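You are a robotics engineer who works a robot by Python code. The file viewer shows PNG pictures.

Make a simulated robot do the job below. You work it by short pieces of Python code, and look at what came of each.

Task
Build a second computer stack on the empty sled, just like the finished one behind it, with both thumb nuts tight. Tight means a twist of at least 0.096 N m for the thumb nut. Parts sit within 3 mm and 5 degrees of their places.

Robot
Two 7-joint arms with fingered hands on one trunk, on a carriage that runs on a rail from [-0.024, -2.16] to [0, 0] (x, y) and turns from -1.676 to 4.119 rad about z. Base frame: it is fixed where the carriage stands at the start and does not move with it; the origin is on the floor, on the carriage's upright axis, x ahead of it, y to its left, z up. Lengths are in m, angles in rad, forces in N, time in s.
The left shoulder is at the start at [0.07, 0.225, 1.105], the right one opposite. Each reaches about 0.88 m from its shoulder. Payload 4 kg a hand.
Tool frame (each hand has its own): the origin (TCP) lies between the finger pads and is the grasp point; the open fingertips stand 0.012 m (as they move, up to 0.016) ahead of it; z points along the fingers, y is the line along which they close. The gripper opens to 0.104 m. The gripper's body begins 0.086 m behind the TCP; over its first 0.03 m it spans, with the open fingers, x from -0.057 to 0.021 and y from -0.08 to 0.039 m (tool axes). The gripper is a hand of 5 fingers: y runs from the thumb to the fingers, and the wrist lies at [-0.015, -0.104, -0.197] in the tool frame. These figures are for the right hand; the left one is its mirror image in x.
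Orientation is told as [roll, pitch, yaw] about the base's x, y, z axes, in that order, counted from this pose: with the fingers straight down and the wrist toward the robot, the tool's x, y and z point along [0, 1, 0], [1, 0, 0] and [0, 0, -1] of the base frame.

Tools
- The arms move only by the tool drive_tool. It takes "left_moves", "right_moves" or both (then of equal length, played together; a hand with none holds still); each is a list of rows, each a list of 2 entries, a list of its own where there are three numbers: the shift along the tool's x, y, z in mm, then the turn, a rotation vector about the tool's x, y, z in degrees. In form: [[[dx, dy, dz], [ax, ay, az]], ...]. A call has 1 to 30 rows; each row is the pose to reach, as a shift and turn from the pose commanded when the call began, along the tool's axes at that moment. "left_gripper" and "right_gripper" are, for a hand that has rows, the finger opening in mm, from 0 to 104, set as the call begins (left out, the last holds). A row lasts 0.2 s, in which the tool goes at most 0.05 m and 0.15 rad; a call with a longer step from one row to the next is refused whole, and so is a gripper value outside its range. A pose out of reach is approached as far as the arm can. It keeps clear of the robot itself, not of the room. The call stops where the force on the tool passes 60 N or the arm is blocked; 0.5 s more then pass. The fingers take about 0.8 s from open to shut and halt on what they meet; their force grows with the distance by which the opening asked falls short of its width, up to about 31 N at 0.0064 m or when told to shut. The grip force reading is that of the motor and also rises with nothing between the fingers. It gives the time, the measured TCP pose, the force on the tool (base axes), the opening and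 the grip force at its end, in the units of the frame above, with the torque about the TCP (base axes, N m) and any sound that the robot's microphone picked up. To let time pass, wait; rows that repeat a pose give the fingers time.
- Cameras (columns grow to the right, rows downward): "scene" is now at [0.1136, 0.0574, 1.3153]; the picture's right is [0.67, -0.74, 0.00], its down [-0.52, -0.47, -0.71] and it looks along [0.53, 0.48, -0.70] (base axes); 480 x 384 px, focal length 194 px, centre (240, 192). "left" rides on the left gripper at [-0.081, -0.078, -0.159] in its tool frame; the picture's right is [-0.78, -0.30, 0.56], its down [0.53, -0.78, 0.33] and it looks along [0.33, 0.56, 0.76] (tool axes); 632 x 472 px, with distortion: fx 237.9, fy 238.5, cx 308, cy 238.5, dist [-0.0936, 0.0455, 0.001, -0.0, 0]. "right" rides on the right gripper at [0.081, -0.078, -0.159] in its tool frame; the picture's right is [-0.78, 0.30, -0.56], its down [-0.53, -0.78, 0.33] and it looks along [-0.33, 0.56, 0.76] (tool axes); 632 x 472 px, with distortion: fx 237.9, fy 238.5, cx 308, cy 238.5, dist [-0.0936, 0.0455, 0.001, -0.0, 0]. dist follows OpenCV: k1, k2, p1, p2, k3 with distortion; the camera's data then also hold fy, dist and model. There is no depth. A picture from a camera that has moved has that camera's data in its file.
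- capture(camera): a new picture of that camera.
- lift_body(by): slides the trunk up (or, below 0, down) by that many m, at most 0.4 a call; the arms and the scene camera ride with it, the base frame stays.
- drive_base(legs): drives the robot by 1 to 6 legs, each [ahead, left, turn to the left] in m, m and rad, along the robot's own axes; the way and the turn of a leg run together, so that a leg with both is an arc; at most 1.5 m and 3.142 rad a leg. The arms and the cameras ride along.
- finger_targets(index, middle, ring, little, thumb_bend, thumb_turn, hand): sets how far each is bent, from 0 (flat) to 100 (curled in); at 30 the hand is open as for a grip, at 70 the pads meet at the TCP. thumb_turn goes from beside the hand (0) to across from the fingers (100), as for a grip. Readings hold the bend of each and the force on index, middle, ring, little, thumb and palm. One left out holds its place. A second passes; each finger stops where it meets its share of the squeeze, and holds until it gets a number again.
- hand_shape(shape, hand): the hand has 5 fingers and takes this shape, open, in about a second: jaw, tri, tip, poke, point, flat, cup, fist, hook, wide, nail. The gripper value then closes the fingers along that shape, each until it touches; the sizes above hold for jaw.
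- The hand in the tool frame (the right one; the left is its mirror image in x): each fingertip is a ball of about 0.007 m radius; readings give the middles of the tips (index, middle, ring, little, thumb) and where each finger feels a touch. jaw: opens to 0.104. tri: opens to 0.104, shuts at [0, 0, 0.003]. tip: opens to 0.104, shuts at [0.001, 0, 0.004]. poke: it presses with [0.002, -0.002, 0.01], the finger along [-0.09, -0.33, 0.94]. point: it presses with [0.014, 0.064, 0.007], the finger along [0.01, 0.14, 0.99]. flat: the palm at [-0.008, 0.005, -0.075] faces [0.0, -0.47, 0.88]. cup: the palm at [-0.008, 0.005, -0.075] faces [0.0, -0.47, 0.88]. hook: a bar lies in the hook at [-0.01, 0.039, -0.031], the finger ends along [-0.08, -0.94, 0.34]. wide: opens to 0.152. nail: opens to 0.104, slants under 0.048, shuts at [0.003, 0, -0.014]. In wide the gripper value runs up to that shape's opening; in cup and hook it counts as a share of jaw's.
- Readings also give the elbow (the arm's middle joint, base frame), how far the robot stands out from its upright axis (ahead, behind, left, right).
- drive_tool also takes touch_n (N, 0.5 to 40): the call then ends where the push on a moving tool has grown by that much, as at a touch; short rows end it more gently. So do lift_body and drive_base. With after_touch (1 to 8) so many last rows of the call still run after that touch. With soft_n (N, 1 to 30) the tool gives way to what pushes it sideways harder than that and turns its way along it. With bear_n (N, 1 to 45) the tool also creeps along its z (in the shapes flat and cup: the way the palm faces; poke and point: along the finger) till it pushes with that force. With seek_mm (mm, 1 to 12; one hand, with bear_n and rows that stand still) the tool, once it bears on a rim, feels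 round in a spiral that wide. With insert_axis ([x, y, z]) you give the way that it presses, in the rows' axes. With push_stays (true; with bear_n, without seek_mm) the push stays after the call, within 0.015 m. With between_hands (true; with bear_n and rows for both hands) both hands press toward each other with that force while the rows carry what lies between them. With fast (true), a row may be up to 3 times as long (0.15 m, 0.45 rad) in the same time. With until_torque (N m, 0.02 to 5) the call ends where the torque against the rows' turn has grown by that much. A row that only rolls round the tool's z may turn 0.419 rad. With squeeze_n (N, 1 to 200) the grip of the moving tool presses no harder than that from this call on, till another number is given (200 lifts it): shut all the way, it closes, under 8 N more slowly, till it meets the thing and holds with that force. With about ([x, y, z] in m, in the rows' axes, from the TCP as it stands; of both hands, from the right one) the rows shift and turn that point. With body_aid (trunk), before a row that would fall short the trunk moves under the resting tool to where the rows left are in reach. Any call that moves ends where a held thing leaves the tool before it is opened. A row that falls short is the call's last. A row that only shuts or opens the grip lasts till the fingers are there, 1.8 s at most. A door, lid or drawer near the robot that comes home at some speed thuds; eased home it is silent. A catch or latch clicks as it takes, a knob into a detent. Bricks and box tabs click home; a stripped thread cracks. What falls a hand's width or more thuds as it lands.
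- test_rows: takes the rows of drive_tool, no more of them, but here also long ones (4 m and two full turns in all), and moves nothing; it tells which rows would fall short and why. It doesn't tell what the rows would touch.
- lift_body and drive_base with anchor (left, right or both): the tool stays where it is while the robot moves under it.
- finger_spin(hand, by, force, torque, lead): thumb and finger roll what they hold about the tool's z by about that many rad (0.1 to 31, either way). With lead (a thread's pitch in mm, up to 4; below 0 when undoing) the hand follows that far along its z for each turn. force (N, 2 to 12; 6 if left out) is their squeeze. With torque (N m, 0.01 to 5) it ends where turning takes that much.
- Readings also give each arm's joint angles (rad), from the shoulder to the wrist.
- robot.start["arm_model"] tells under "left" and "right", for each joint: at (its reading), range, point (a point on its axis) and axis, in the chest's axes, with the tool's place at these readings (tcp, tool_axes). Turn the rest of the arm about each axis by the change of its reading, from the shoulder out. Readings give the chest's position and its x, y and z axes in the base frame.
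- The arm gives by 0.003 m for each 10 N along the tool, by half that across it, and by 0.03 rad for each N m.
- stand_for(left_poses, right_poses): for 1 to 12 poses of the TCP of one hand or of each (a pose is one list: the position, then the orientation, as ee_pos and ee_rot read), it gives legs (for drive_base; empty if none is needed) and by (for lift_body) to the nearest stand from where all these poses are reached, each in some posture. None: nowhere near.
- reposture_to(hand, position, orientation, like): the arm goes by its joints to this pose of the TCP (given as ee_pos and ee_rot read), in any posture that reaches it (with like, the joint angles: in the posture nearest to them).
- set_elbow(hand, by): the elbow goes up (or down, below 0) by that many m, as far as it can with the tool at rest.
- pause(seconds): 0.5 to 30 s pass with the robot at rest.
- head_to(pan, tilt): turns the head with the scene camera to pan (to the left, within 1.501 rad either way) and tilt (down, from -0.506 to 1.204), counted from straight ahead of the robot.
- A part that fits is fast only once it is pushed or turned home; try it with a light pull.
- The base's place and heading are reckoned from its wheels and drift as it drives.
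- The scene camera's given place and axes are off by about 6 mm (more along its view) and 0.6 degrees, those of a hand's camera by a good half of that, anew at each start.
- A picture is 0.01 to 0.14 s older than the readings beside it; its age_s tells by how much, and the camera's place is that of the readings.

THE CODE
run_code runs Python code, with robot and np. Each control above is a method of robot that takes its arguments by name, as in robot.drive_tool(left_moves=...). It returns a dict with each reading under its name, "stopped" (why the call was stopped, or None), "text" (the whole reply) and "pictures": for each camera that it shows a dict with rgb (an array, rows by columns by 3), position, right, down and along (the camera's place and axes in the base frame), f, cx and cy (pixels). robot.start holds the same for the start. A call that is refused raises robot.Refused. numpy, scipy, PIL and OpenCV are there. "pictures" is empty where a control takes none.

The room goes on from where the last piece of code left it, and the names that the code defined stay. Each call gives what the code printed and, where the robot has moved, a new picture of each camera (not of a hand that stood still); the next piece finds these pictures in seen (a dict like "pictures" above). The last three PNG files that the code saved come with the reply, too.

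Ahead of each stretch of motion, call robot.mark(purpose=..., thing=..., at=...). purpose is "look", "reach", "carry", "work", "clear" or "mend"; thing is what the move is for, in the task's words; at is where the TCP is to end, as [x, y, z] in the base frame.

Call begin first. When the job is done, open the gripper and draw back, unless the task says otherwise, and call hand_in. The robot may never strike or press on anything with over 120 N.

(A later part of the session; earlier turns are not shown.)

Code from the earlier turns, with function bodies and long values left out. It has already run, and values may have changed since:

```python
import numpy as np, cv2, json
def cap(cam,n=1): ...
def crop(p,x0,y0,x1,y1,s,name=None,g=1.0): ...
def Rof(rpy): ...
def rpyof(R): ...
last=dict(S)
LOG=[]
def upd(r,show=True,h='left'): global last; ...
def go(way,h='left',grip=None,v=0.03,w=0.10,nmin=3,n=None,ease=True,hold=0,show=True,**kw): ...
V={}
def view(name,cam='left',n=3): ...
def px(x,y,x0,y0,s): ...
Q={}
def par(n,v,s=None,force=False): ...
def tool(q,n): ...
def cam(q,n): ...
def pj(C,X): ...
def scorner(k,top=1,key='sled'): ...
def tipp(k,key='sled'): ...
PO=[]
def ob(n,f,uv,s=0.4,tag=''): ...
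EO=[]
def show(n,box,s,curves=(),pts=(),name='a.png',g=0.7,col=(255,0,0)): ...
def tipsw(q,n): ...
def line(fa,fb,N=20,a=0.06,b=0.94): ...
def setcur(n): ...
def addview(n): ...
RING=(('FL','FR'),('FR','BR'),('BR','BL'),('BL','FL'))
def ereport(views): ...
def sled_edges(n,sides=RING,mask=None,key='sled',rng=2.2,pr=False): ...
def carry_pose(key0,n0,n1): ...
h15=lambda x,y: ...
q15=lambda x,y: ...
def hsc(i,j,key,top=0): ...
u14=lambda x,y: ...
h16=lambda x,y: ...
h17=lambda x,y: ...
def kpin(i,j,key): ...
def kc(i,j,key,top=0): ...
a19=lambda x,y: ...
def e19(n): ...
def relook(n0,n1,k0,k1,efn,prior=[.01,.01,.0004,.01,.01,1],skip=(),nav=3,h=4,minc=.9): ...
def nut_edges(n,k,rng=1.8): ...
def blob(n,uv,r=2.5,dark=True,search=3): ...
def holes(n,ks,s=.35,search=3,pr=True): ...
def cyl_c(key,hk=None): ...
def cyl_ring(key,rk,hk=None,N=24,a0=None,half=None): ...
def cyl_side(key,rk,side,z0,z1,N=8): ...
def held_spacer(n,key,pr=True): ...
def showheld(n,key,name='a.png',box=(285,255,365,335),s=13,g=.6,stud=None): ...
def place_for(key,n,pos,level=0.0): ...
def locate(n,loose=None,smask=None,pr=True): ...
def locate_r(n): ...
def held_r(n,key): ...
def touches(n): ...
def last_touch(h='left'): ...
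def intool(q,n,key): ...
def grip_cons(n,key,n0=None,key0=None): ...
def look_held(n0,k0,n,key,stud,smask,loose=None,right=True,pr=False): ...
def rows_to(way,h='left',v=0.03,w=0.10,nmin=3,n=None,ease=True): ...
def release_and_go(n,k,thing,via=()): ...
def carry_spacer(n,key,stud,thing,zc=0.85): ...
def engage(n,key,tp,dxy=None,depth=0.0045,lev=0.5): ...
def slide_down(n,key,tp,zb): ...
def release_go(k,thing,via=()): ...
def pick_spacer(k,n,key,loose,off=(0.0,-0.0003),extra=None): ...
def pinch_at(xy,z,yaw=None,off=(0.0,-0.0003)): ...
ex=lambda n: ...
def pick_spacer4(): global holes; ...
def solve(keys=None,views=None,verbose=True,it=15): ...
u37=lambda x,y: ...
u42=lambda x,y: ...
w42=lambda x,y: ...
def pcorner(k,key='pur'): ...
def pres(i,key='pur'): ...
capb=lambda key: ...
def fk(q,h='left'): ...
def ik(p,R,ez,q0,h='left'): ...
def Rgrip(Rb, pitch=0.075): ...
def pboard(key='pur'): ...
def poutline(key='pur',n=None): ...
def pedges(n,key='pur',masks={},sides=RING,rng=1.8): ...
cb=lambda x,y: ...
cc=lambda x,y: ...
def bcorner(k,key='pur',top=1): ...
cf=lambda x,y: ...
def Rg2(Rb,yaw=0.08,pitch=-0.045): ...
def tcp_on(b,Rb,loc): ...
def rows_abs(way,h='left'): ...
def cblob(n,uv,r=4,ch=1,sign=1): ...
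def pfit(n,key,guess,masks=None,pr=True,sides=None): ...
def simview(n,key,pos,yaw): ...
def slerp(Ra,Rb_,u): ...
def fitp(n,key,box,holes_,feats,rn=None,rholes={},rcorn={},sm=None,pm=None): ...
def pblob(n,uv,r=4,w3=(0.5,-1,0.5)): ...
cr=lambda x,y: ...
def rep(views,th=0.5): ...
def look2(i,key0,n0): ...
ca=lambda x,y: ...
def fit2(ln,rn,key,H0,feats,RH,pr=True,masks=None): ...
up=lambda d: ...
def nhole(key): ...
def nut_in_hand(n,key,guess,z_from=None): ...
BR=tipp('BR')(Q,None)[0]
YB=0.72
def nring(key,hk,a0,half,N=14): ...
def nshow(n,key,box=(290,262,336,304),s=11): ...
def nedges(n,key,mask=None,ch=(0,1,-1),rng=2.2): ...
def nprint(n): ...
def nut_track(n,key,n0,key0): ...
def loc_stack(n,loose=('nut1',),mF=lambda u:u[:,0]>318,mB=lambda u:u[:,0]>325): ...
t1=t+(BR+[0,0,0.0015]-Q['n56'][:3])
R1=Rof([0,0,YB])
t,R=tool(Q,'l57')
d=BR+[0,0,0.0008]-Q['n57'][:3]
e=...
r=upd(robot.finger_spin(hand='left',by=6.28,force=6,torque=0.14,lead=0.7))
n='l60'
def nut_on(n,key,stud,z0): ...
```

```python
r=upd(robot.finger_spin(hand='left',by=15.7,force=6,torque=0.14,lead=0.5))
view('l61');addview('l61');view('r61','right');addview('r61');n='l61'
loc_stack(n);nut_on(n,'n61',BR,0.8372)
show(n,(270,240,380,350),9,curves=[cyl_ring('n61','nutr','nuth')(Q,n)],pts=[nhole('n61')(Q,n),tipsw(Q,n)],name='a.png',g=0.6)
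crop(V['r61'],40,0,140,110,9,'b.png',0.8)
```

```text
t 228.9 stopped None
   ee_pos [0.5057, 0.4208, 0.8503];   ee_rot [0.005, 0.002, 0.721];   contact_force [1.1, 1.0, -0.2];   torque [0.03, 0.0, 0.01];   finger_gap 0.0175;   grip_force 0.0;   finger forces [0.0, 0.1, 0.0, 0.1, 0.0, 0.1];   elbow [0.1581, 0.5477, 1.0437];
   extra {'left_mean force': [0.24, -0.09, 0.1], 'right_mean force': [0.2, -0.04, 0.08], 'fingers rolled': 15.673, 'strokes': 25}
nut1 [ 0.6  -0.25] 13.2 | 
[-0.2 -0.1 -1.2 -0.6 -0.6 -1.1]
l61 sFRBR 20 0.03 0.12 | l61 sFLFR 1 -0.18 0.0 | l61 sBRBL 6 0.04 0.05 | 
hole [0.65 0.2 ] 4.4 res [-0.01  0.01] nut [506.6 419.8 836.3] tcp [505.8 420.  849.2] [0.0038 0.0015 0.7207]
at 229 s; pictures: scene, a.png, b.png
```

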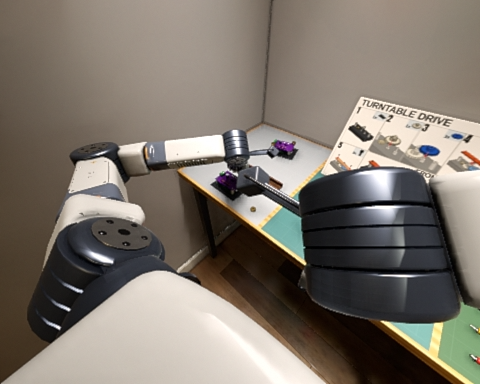

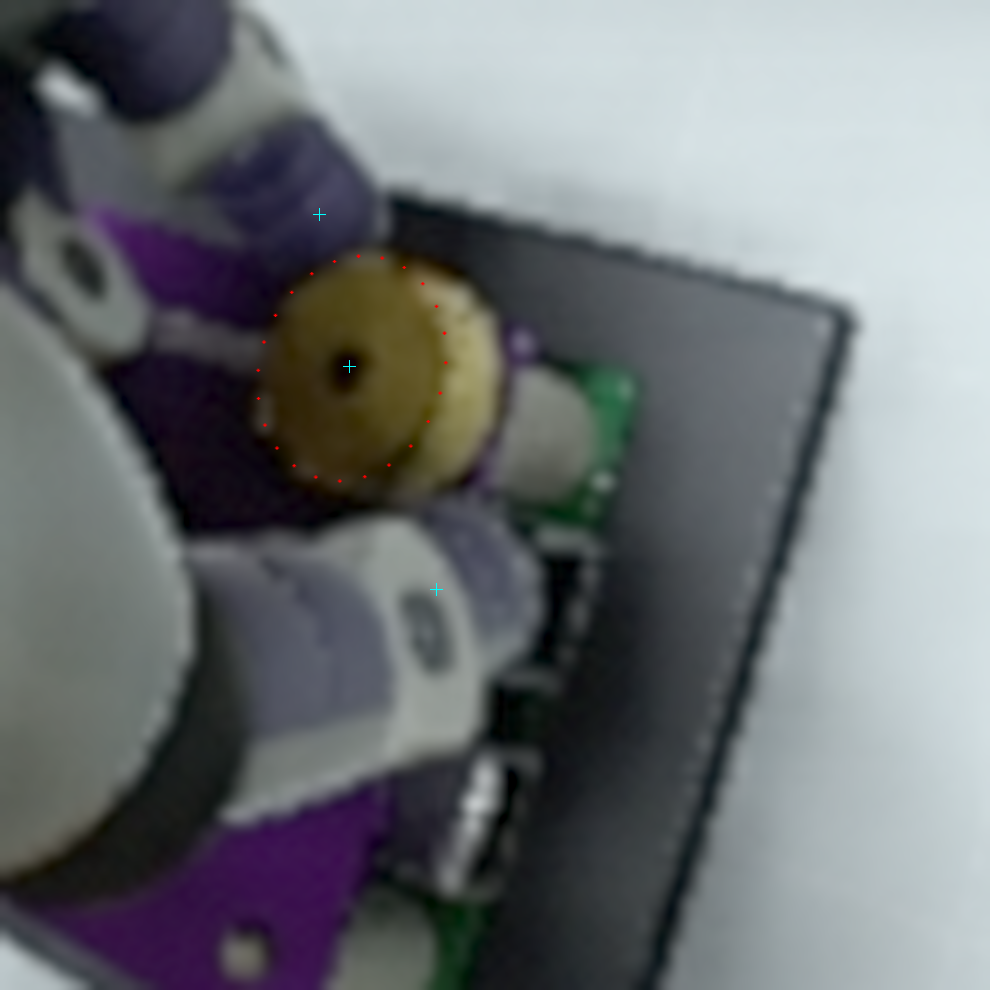

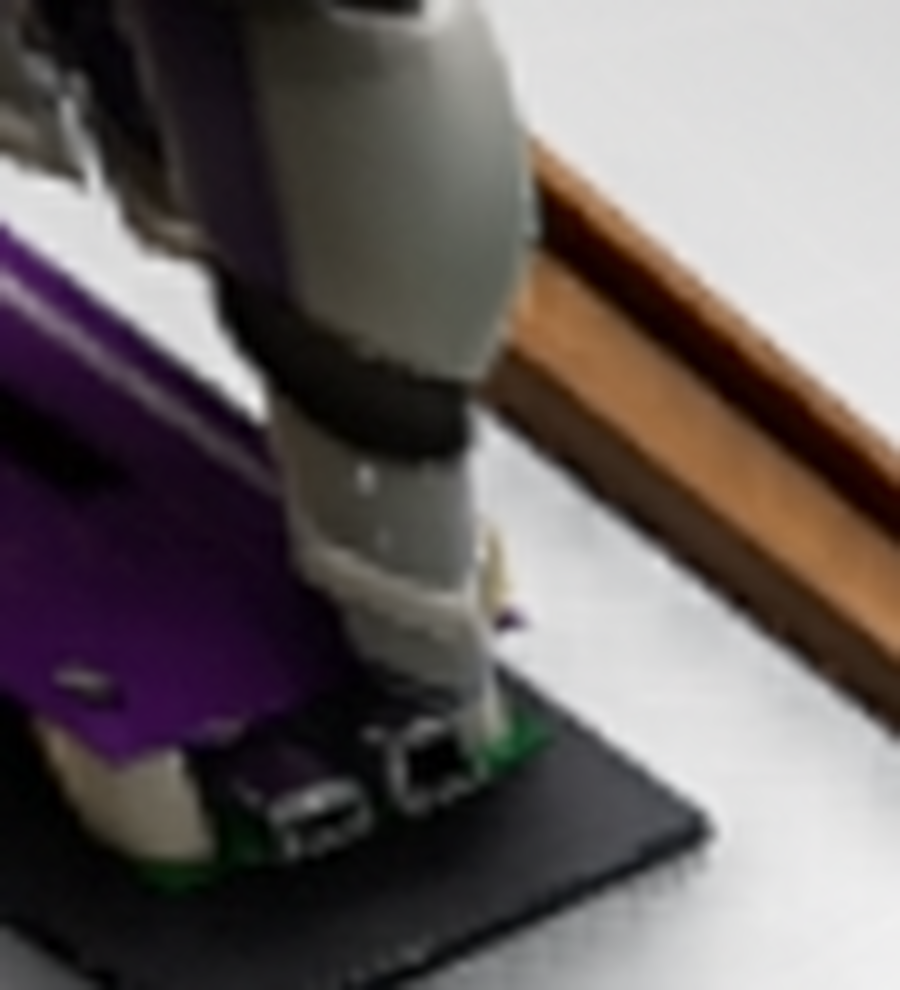

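```python
r=upd(robot.finger_spin(hand='left',by=9.4,force=6,torque=0.14,lead=1.0))
print(r['text'][-700:])
view('l62');addview('l62');view('r62','right');addview('r62');n='l62'
loc_stack(n);nut_on(n,'n62',BR,0.8358)
show(n,(270,240,380,350),9,curves=[cyl_ring('n62','nutr','nuth')(Q,n)],pts=[nhole('n62')(Q,n),tipsw(Q,n)],name='a.png',g=0.6)
crop(V['r62'],40,0,140,110,9,'b.png',0.8)
```

```text
t 284.6 stopped it turns too hard, or the strokes slip, at about 0.04 N m
   ee_pos [0.5031, 0.4251, 0.8534];   ee_rot [-0.001, -0.005, 1.069];   contact_force [0.0, -0.2, -0.5];   torque [0.02, -0.02, 0.0];   finger_gap 0.0386;   grip_force 0.0;   finger forces [0.1, 0.0, 0.0, 0.0, 0.1, 0.0];   elbow [0.1857, 0.534, 1.0189];
   extra {'fingers rolled': 1.885, 'strokes': 3}
]
right_finger forces: [0.1, 0.1, 0.0, 0.0, 0.0, 0.0]
right_fingertips: [[0.0062, 0.0572, 0.0026], [-0.0111, 0.0588, 0.0037], [-0.028, 0.059, -0.0001], [-0.0422, 0.0566, -0.0191], [-0.0001, -0.0594, 0.0028]]
right_joint angles: [2.215, 0.058, -1.552, 2.257, 1.581, -1.587, 2.199]
right_elbow: [0.342, -0.2281, 1.3194]
trunk travel left (down, up): [-0.608, 0.332]
robot x, y, heading: [-0.0007, -0.0003, 0.002]
stands out: [0.542, 0.228, 0.61, 2.382]
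chest position: [-0.0004, 0.0002, 1.1109]
chest axes: [[1.0, 0.0, -0.0001], [0.0, 1.0, 0.0001], [0.0001, -0.0001, 1.0]]
head pan, tilt: [0.737, 0.78]
fingers rolled: 1.885
strokes: 3
stopped: it turns too hard, or the strokes slip, at about 0.04 N m
nut1 [0.35 0.55] 9.1 | 
[ 0.1  0.3 -0.   0.1 -0.  -0. ]

hole [ 4. -4.] 6.8 res [-0.09  5.36] nut [506.7 419.8 829.8] tcp [503.8 425.3 853.3] [-0.0011 -0.0044  1.0681]
at 285 s; pictures: scene, left, a.png, b.png
```

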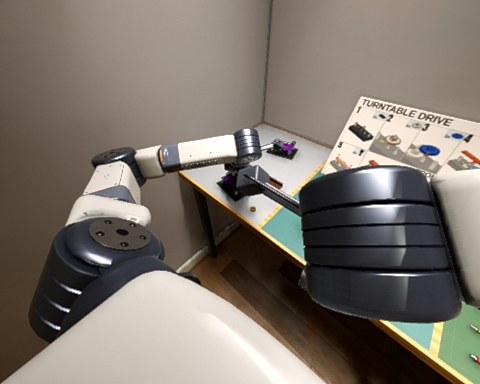

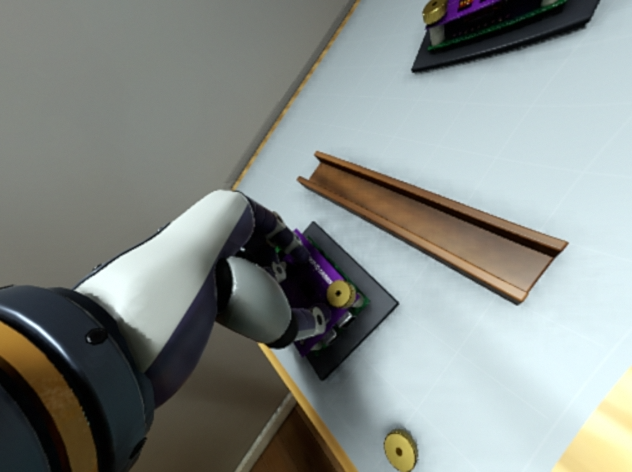

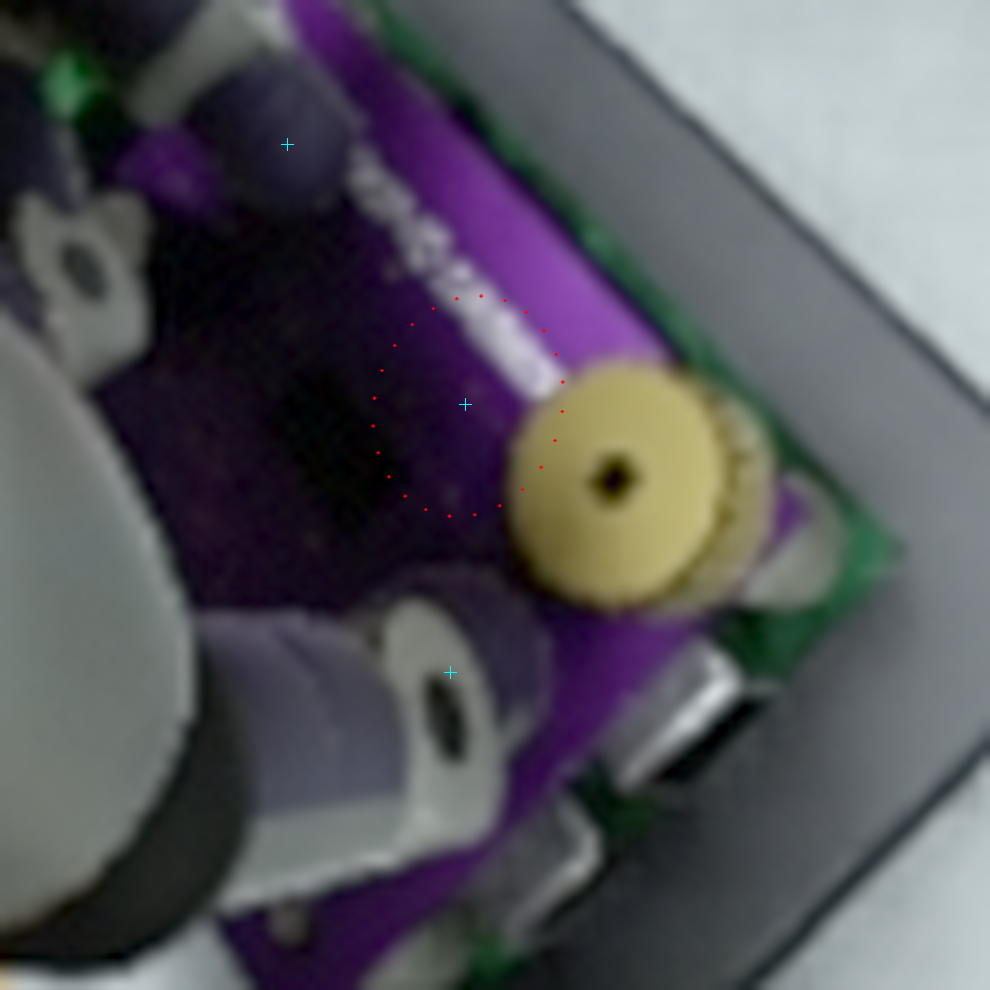

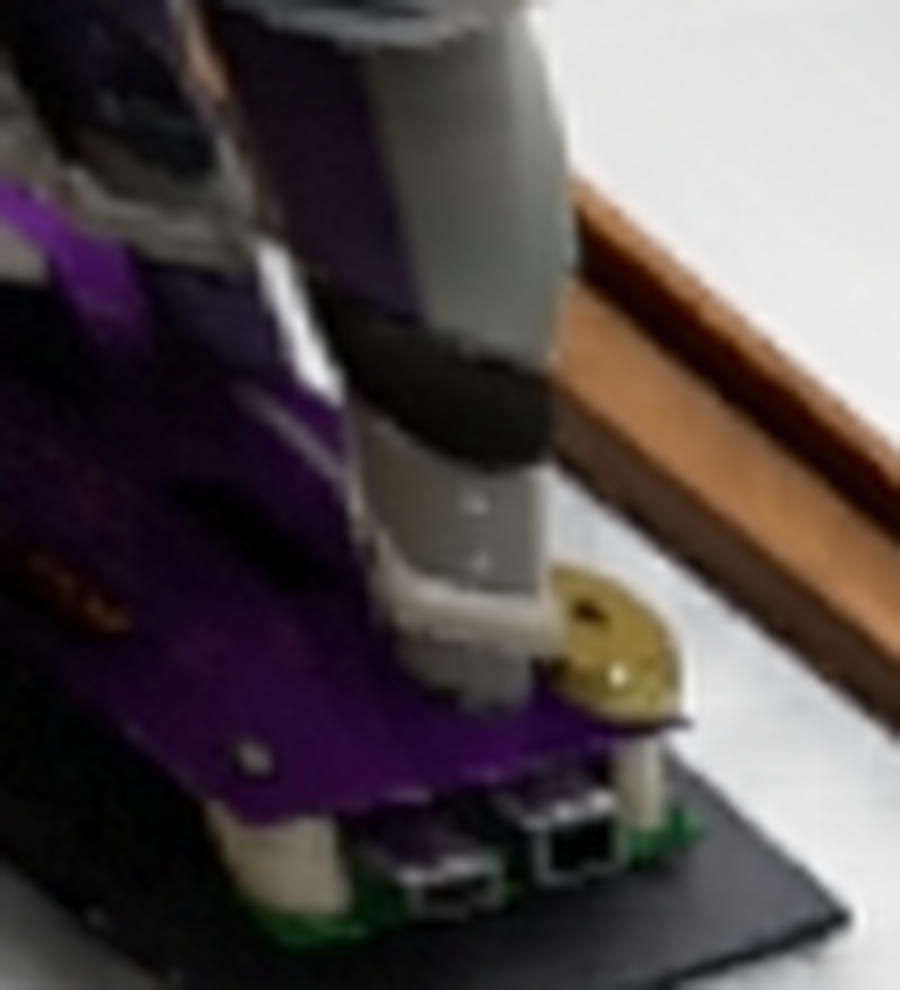

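```python
n='l62'
crop(V[n],250,200,430,400,5,'a.png',0.6)
crop(V['r62'],0,0,180,170,6,'b.png',0.7)
p=cap('scene',3);crop(p,200,125,300,225,9,'c.png',0.8)
print(LOG[-1]['left_joint angles'],LOG[-1]['left_fingertips'])
print(r['text'][:700])
```

```text
[0.815, 1.176, -0.862, 1.993, 0.675, -1.775, 1.672] [[0.0001, 0.0262, 0.0042], [0.0097, -0.0035, -0.0464], [0.025, -0.0074, -0.0546], [0.0361, -0.0073, -0.0619], [0.0008, -0.0271, 0.003]]
time_s: 284.6
left_ee_pos: [0.5031, 0.4251, 0.8534]
left_ee_rot: [-0.001, -0.005, 1.069]
left_contact_force: [0.0, -0.2, -0.5]
left_torque: [0.02, -0.02, 0.0]
left_finger_gap: 0.0386
left_grip_force: 0.0
left_shape: tip
left_bend: [55.0, 93.0, 95.0, 96.0, 55.0, 100.0]
left_finger forces: [0.1, 0.0, 0.0, 0.0, 0.1, 0.0]
left_fingertips: [[0.0001, 0.0262, 0.0042], [0.0097, -0.0035, -0.0464], [0.025, -0.0074, -0.0546], [0.0361, -0.0073, -0.0619], [0.0008, -0.0271, 0.003]]
left_joint angles: [0.815, 1.176, -0.862, 1.993, 0.675, -1.775, 1.672]
left_elbow: [0.1857, 0.534, 1.0189]
right_ee_pos: [0.307, 0.0608, 1.0211]
right_ee_rot: [0.002, 0.001, -0.002]
right_contact_force: [0.6, -0.5, -0.2]
right_
at 285 s; pictures: a.png, b.png, c.png
```

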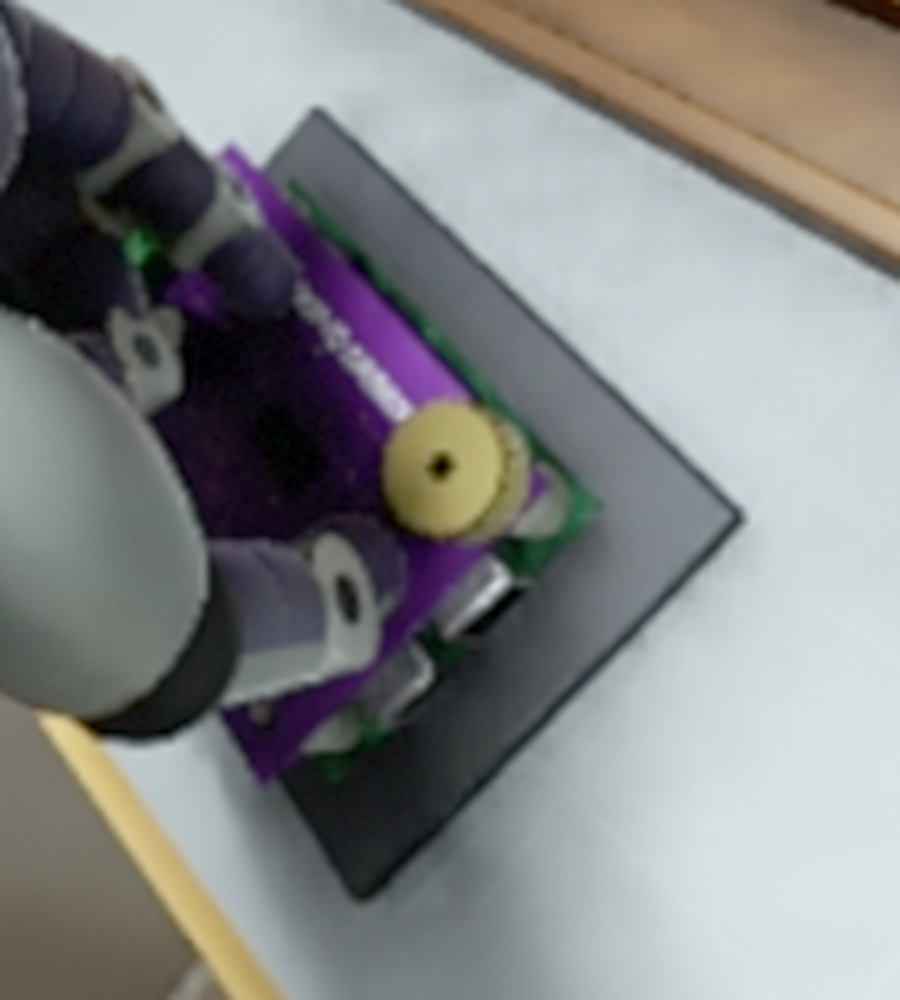

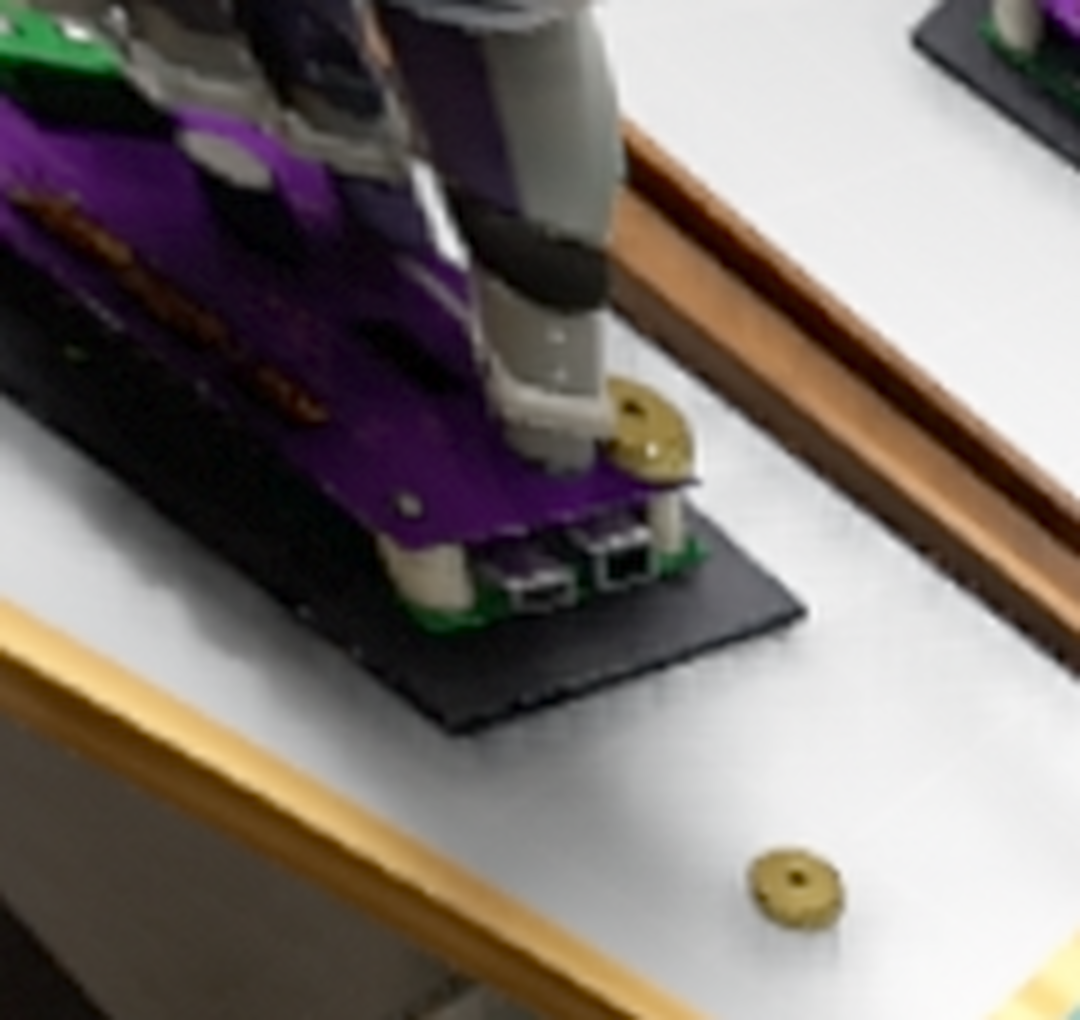

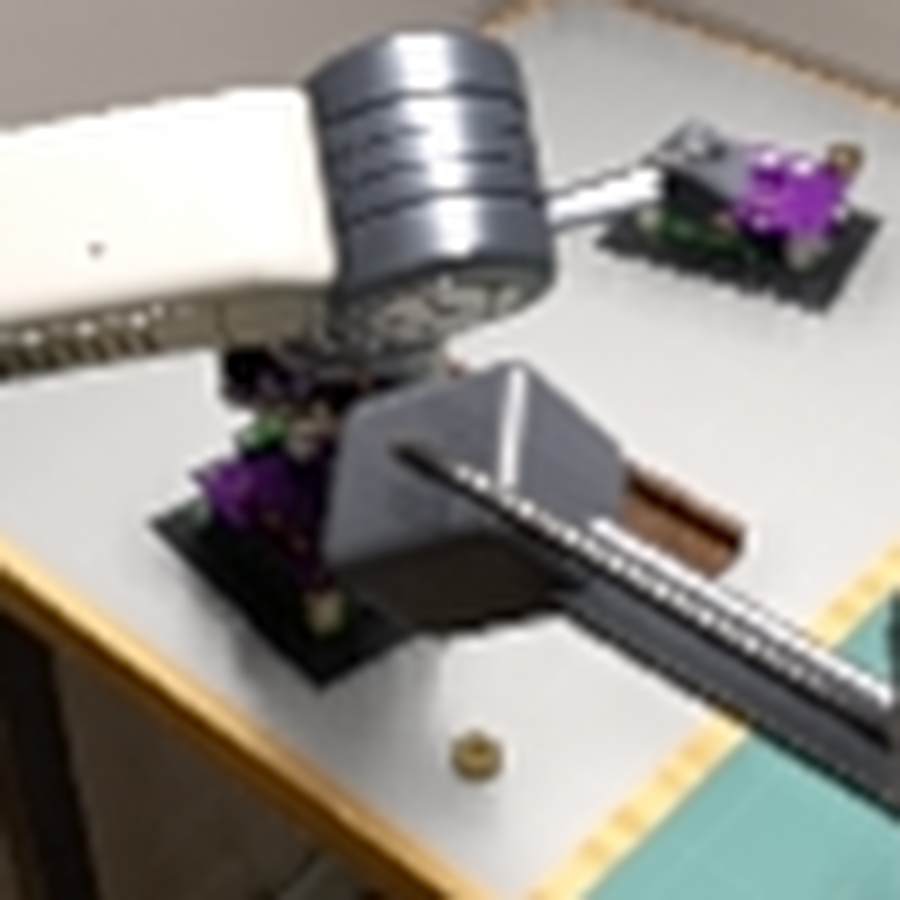

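```python
n='l62';rn='r62'
ca=lambda x,y:px(x,y,250,200,5);cr=lambda x,y:px(x,y,0,0,6)
PO[:]=[o for o in PO if o[0] not in(n,rn)];EO[:]=[o for o in EO if o[0] not in(n,rn)]
addview(n);addview(rn)
par('s62',Q['sled']+[0,-0.02,-0.1],[.03,.03,.5],force=True)
holes(n,['nut1']);holes(rn,['nut1'])
ob(n,scorner('BL',1,'s62'),ca(315,103),1.0,'c');ob(n,scorner('BR',0,'s62'),ca(748,517),1.0,'c');ob(n,scorner('FR',1,'s62'),ca(362,903),1.0,'c')
ob(rn,scorner('FR',0,'s62'),cr(457,738),1.0,'c');ob(rn,scorner('BR',0,'s62'),cr(808,615),1.0,'c')
solve(['s62'],[n,rn])
for _ in range(3):
    sled_edges(n,[RING[1],RING[2]],key='s62');sled_edges(n,[RING[0]],key='s62',mask=lambda u:u[:,1]>360)
    sled_edges(rn,RING[:2],key='s62');sled_edges(rn,RING[2:3],key='s62',mask=lambda u:u[:,0]>120)
    solve(['s62','v_'+n,'v_'+rn],[n,rn],verbose=False)
PO[:]=[o for o in PO if not(o[0] in(n,rn) and o[4]=='c')]
solve(['s62','v_'+n,'v_'+rn],[n,rn]);ereport([n,rn])
print('moved',(Q['s62']-Q['sled'])[:2]*1000,np.degrees(Q['s62'][2]-Q['sled'][2]))
BR2=tipp('BR','s62')(Q,None)[0];FL2=tipp('FL','s62')(Q,None)[0];print(BR2,FL2)
nut_on(n,'n62',BR2,0.836)
ob(rn,nhole('n62'),cr(632,408),0.4,'nh');solve(['n62'],[n,rn]);rep([n,rn])
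t,R=tool(Q,n);print(tipsw(Q,n))
```

```text
nut1 [0.35 0.55] 9.1 | 
nut1 [0.25 0.3 ] 48.7 | 
s62 [ 492.7  442.8 -163.2] +- [0.6 0.5 7.1]
rms 0.58 10
s62 [ 492.4  442.8 -170. ] +- [0.3 0.2 2.2]
v_l62 [-0.2  0.3 -0.7  0.  -0.3 -0.4] +- [0.3 0.2 0.4 2.  2.  1.8]
v_r62 [ 0.1  0.3 -0.2 -0.4  0.3  0.3] +- [0.7 0.6 0.8 1.6 1.7 1.5]
rms 0.33 78
l62 sFRBR 20 -0.01 0.11 | l62 sBRBL 20 -0.01 0.08 | l62 sFLFR 3 -0.13 0.14 | r62 sFLFR 7 -0.01 0.1 | r62 sFRBR 20 0.01 0.12 | r62 sBRBL 4 -0.05 0.09 | 
moved [ 10.5722 -17.6046] -8.167841369294127
[0.5112 0.3991 0.8439] [0.4737 0.4865 0.8439]
hole [-0.65  0.  ] 19.6 res [ 0.05 -0.11] nut [511.1 399.1 836.9] tcp [503.5 425.3 852.6] [-0.0013 -0.0045  1.0678]
n62 [511.2 399.  837.3   0.   -0.   -0. ] +- [0.1 0.2 0.5 0.1 0.1 0. ]
rms 0.61 4

[[0.5161 0.4483 0.8485]
 [0.4932 0.4267 0.899 ]
 [0.4779 0.4306 0.9071]
 [0.4682 0.4361 0.9144]
 [0.4898 0.4019 0.8495]]
at 285 s; pictures: none, as the robot has not moved
```

```python
SK='s62'
setcur('l62');t,R=tool(Q,'l62')
robot.mark(purpose='mend',thing='thumb nut',at=[0.5112,0.3991,0.8485])
p1,R1=pinch_at(BR2[:2],0.8487,1.07,off=(0.0,0.0))
r=go([((t+p1)/2+[-0.003,-0.001,0.001],R1),(p1,R1)],n=7)
def loc2(i,key0,pr=True,mF=lambda u:u[:,1]>360,guess=None):
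    n,rn,key=f'l{i}',f'r{i}',f's{i}'
    view(n);addview(n);view(rn,'right');addview(rn)
    par(key,Q[key0] if guess is None else guess,[.01,.01,.2],force=True)
    return n,rn,key
def fit_sled(n,rn,key,loose=('nut1',),pr=True,rng0=3.5,lsides=(1,2),lmask=None):
    for v in (n,rn):
        if v and loose:
            try: holes(v,list(loose),pr=False)
            except Exception as e: pass
    vs=[v for v in (n,rn) if v]
    solve(['v_'+v for v in vs],vs,verbose=False)
    for it in range(4):
        g=rng0 if it<2 else 1.8
        for s_ in lsides: sled_edges(n,[RING[s_]],key=key,rng=g,mask=(lmask or {}).get(s_))
        if rn:
            sled_edges(rn,RING[:2],key=key,rng=g);cx=pj(cam(Q,rn),scorner('BR',1,key)(Q,rn))[0,0];sled_edges(rn,RING[2:3],key=key,mask=lambda u:u[:,0]>cx-14,rng=g)
        solve([key]+['v_'+v for v in vs],vs,verbose=False)
    if pr: print(key,(Q[key]*1000).round(1));ereport(vs)
n,rn,SK=loc2(63,SK)
fit_sled(n,rn,SK,lmask={2:lambda u:u[:,0]>330})
BR2=tipp('BR',SK)(Q,None)[0];nut_on(n,'n63',BR2,0.8367);t,R=tool(Q,n);print('nut in tool',((nhole('n63')(Q,n)[0]-t)@R*1000).round(1))
show(n,(270,240,380,350),9,curves=[cyl_ring('n63','nutr','nuth')(Q,n)],pts=[nhole('n63')(Q,n),tipsw(Q,n)],name='a.png',g=0.6)
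```

```text
t 286.5 stopped None
   ee_pos [0.5096, 0.3996, 0.8493];   ee_rot [-0.001, 0.008, 1.069];   contact_force [-0.3, -0.4, 0.4];   torque [0.01, 0.05, 0.0];   finger_gap 0.0386;   grip_force 0.1;   finger forces [0.5, 0.0, 0.0, 0.0, 0.0, 0.0];   elbow [0.2049, 0.5206, 1.0115];
   extra {'left_touch': [[-0.0008, 0.0285, 0.0115], None, None, None, None], "left joints allow a turn about the tool's z of": [4.363, -1.396]}
s63 [ 492.2  443.  -169.3]
l63 sFRBR 14 0.0 0.08 | l63 sBRBL 9 0.0 0.06 | r63 sFLFR 13 -0.02 0.11 | r63 sFRBR 19 -0.02 0.2 | r63 sBRBL 4 -0.15 0.19 | 
hole [ 0.25 -0.3 ] 2.0 res [-0.07  0.21] nut [511.1 399.4 836.5] tcp [509.6 399.7 848.7] [-0.0001  0.0071  1.0683]
nut in tool [-1.5  0.5 -0.4]
at 287 s; pictures: scene, left, a.png
```

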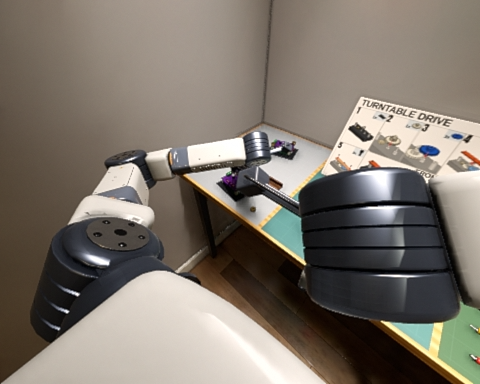

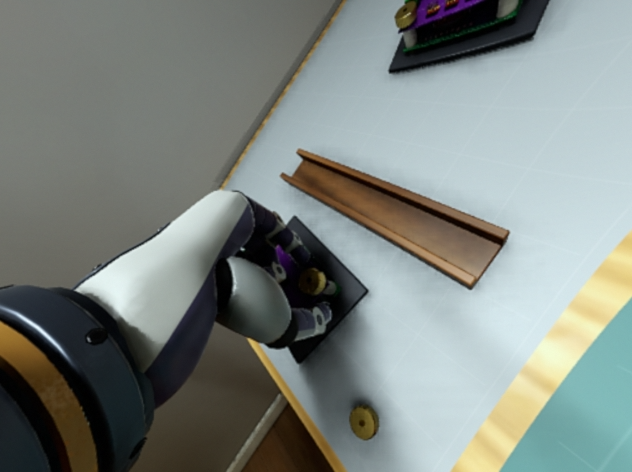

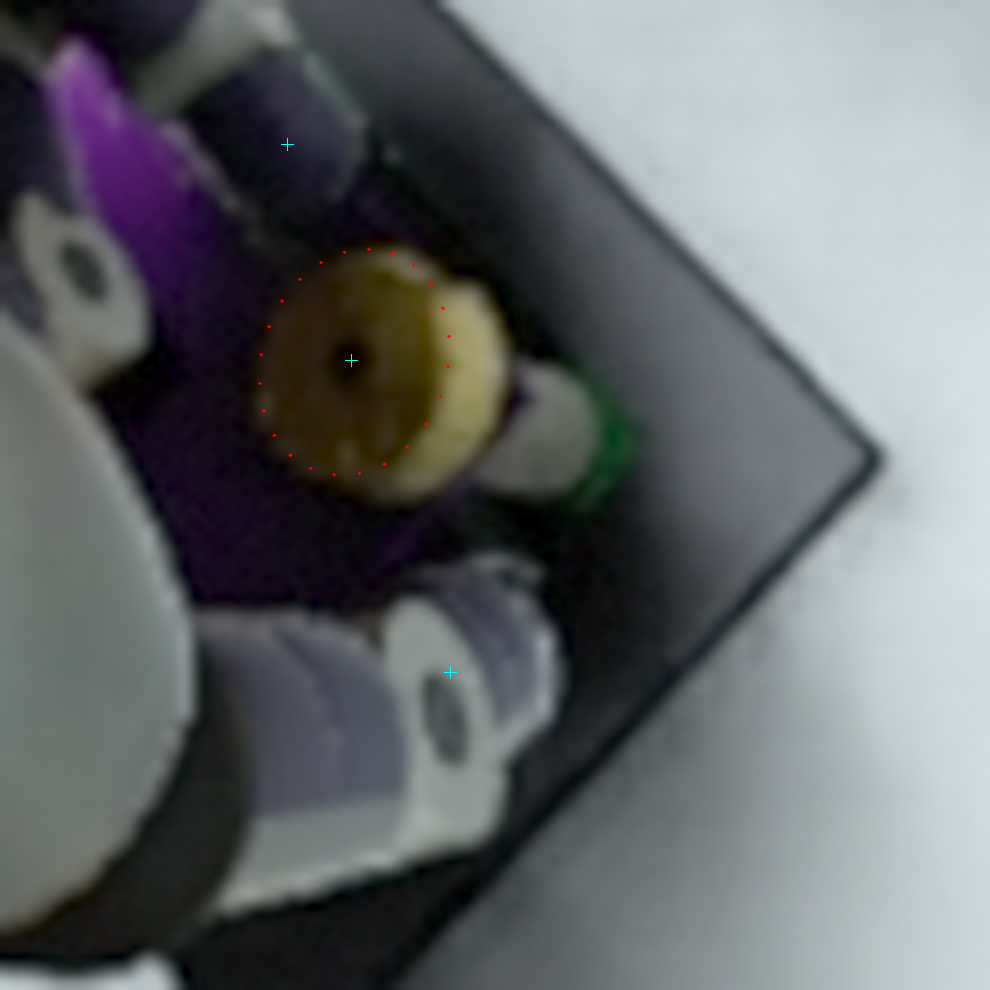

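```python
r=upd(robot.drive_tool(left_moves=[[[-1.0,0.3,-0.7],[0,0,0]],[[-1.4,0.4,-0.9],[0.3,-0.15,0]],[[-1.4,0.4,-0.9],[0.3,-0.15,0]]]))
n,rn,SK=loc2(64,SK);fit_sled(n,rn,SK,lmask={2:lambda u:u[:,0]>330})
BR2=tipp('BR',SK)(Q,None)[0];nut_on(n,'n64',BR2,0.8367);t,R=tool(Q,n);e=((nhole('n64')(Q,n)[0]-t)@R*1000);print('nut in tool',e.round(1))
def torq(k=12,h='left'):
    T=[];F=[]
    for i in range(k):
        r=robot.capture(camera=h)
        if h+'_torque' in r: T.append(r[h+'_torque']);F.append(r[h+'_contact_force'])
    return (np.mean(T,0).round(3),np.mean(F,0).round(2)) if T else list(r.keys())
print(torq(3))
if abs(e[0])<0.8:
    r=upd(robot.drive_tool(left_moves=[[[0,0,0],[0,0,0]]]*3,left_gripper=0,squeeze_n=8))
    print(last['left_fingertips'],last_touch())
    n,rn,SK=loc2(65,SK);fit_sled(n,rn,SK,lmask={2:lambda u:u[:,0]>330})
    show(n,(270,240,380,350),9,pts=[tipsw(Q,n)],name='a.png',g=0.6)
```

```text
t 287.2 stopped None
   ee_pos [0.5123, 0.3992, 0.8498];   ee_rot [-0.001, 0.008, 1.069];   contact_force [1.1, 0.1, 0.4];   torque [0.0, -0.03, -0.04];   finger_gap 0.0383;   grip_force 0.0;   finger forces [0.0, 0.0, 0.0, 0.0, 0.1, 0.0];   elbow [0.2053, 0.5231, 1.0127];
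   extra {"left joints allow a turn about the tool's z of": [4.363, -1.396]}
s64 [ 492.5  442.9 -168.7]
l64 sFRBR 15 0.0 0.06 | l64 sBRBL 9 0.0 0.08 | r64 sFLFR 13 -0.0 0.09 | r64 sFRBR 19 -0.0 0.19 | r64 sBRBL 3 -0.05 0.12 | 
hole [-0.3   0.15] 1.9 res [ 0.05 -0.13] nut [511.2 399.3 837. ] tcp [511.7 399.2 850.2] [-0.001   0.0077  1.0677]
nut in tool [ 0.5 -0.1  0.6]
['stopped', 'text', 'taken', 'pictures']
t 289.6 stopped None
   ee_pos [0.5121, 0.3994, 0.8496];   ee_rot [-0.001, 0.008, 1.071];   contact_force [-0.8, -0.1, -0.5];   torque [0.0, 0.0, 0.04];   finger_gap 0.0145;   grip_force 7.7;   finger forces [7.3, 0.0, 0.1, 0.1, 7.2, 0.1];   elbow [0.2053, 0.5231, 1.0127];
   extra {'left_mean force': [0.01, 0.37, 0.03], 'left_touch': [[-0.0009, 0.0089, 0.0036], None, None, None, [0.0001, -0.0113, 0.0027]], 'right_mean force': [-0.09, 0.01, -0.15], "left joints allow a turn about the tool's z of": [4.363, -1.396]}
[[-0.0007, 0.0129, 0.0039], [0.009, -0.003, -0.0562], [0.0245, -0.0067, -0.0635], [0.036, -0.006, -0.0695], [0.0009, -0.0152, 0.0034]] [[-0.0009, 0.0089, 0.0036], None, None, None, [0.0001, -0.0113, 0.0027]]
s65 [ 492.3  443.  -167.9]
l65 sFRBR 12 0.0 0.1 | l65 sBRBL 9 0.01 0.09 | r65 sFLFR 13 0.01 0.12 | r65 sFRBR 20 -0.01 0.22 | r65 sBRBL 4 -0.01 0.04 |
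at 290 s; pictures: scene, left, a.png
```

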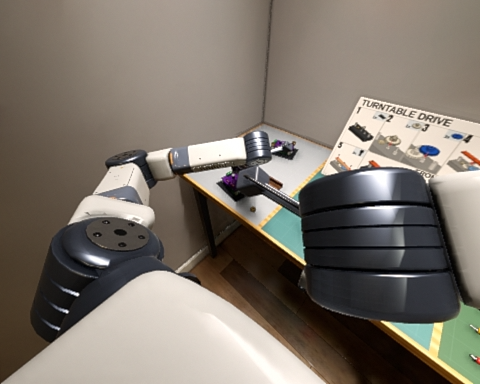

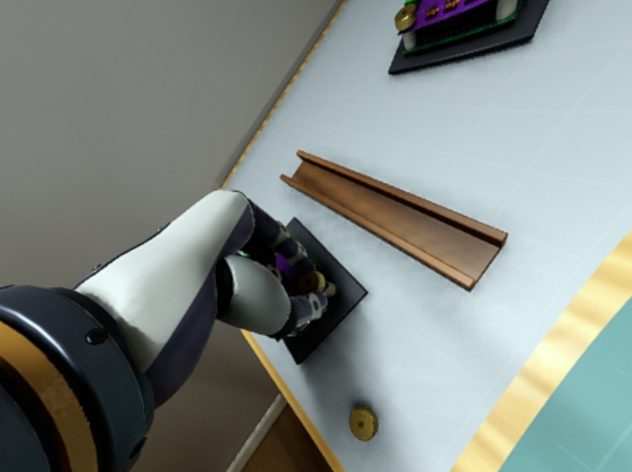

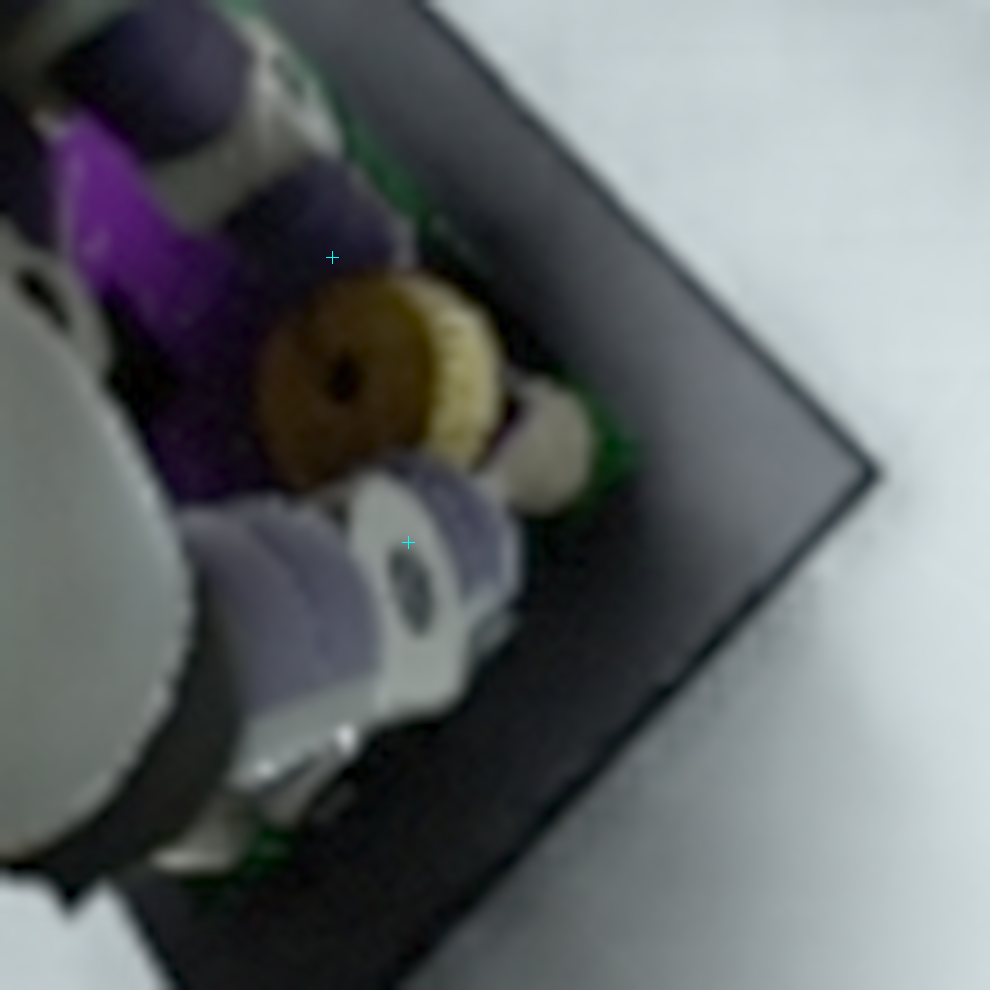

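```python
robot.mark(purpose='work',thing='thumb nut',at=[0.5112,0.3991,0.8495])
def twist(deg,n=4,hold=0,**kw):
    rows=[[[0,0,0],[0,0,deg*(i+1)/n]] for i in range(n)];rows+=[rows[-1]]*hold
    r=upd(robot.drive_tool(left_moves=rows,about=[0,-0.001,0],**kw))
    print(last['left_fingertips'][0],last['left_fingertips'][4],last_touch());return r
r=twist(9,4,until_torque=0.14,squeeze_n=10)
n,rn,SK=loc2(66,SK);fit_sled(n,rn,SK,lmask={2:lambda u:u[:,0]>330})
show(n,(270,240,380,350),9,pts=[tipsw(Q,n)],curves=[line(scorner(a,1,SK),scorner(b_,1,SK))(Q,None) for a,b_ in RING[1:3]],name='a.png',g=0.6)
show(rn,(0,0,180,170),5,curves=[line(scorner(a,0,SK),scorner(b_,0,SK))(Q,None) for a,b_ in RING[:2]],name='b.png',g=0.7)
```

```text
t 290.7 stopped None
   ee_pos [0.5124, 0.3995, 0.8495];   ee_rot [-0.003, 0.006, 0.92];   contact_force [-1.0, 1.5, -0.2];   torque [0.01, 0.0, 0.04];   finger_gap 0.0151;   grip_force 9.8;   finger forces [9.8, 0.0, 0.1, 0.0, 9.5, 0.0];   elbow [0.1872, 0.5323, 1.0191];
   extra {'left_touch': [[-0.0019, 0.0096, 0.0042], None, None, None, [0.0002, -0.0109, 0.0036]], "left joints allow a turn about the tool's z of": [4.189, -1.571]}
[-0.0007, 0.0129, 0.0039] [-0.0026, -0.0162, 0.0031] [[-0.0019, 0.0096, 0.0042], None, None, None, [0.0002, -0.0109, 0.0036]]
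s66 [ 492.8  443.1 -168.7]
l66 sFRBR 20 -0.0 0.07 | l66 sBRBL 8 0.02 0.08 | r66 sFLFR 13 0.02 0.12 | r66 sFRBR 20 0.0 0.18 | r66 sBRBL 4 -0.0 0.04 |
at 291 s; pictures: scene, left, a.png, b.png
```

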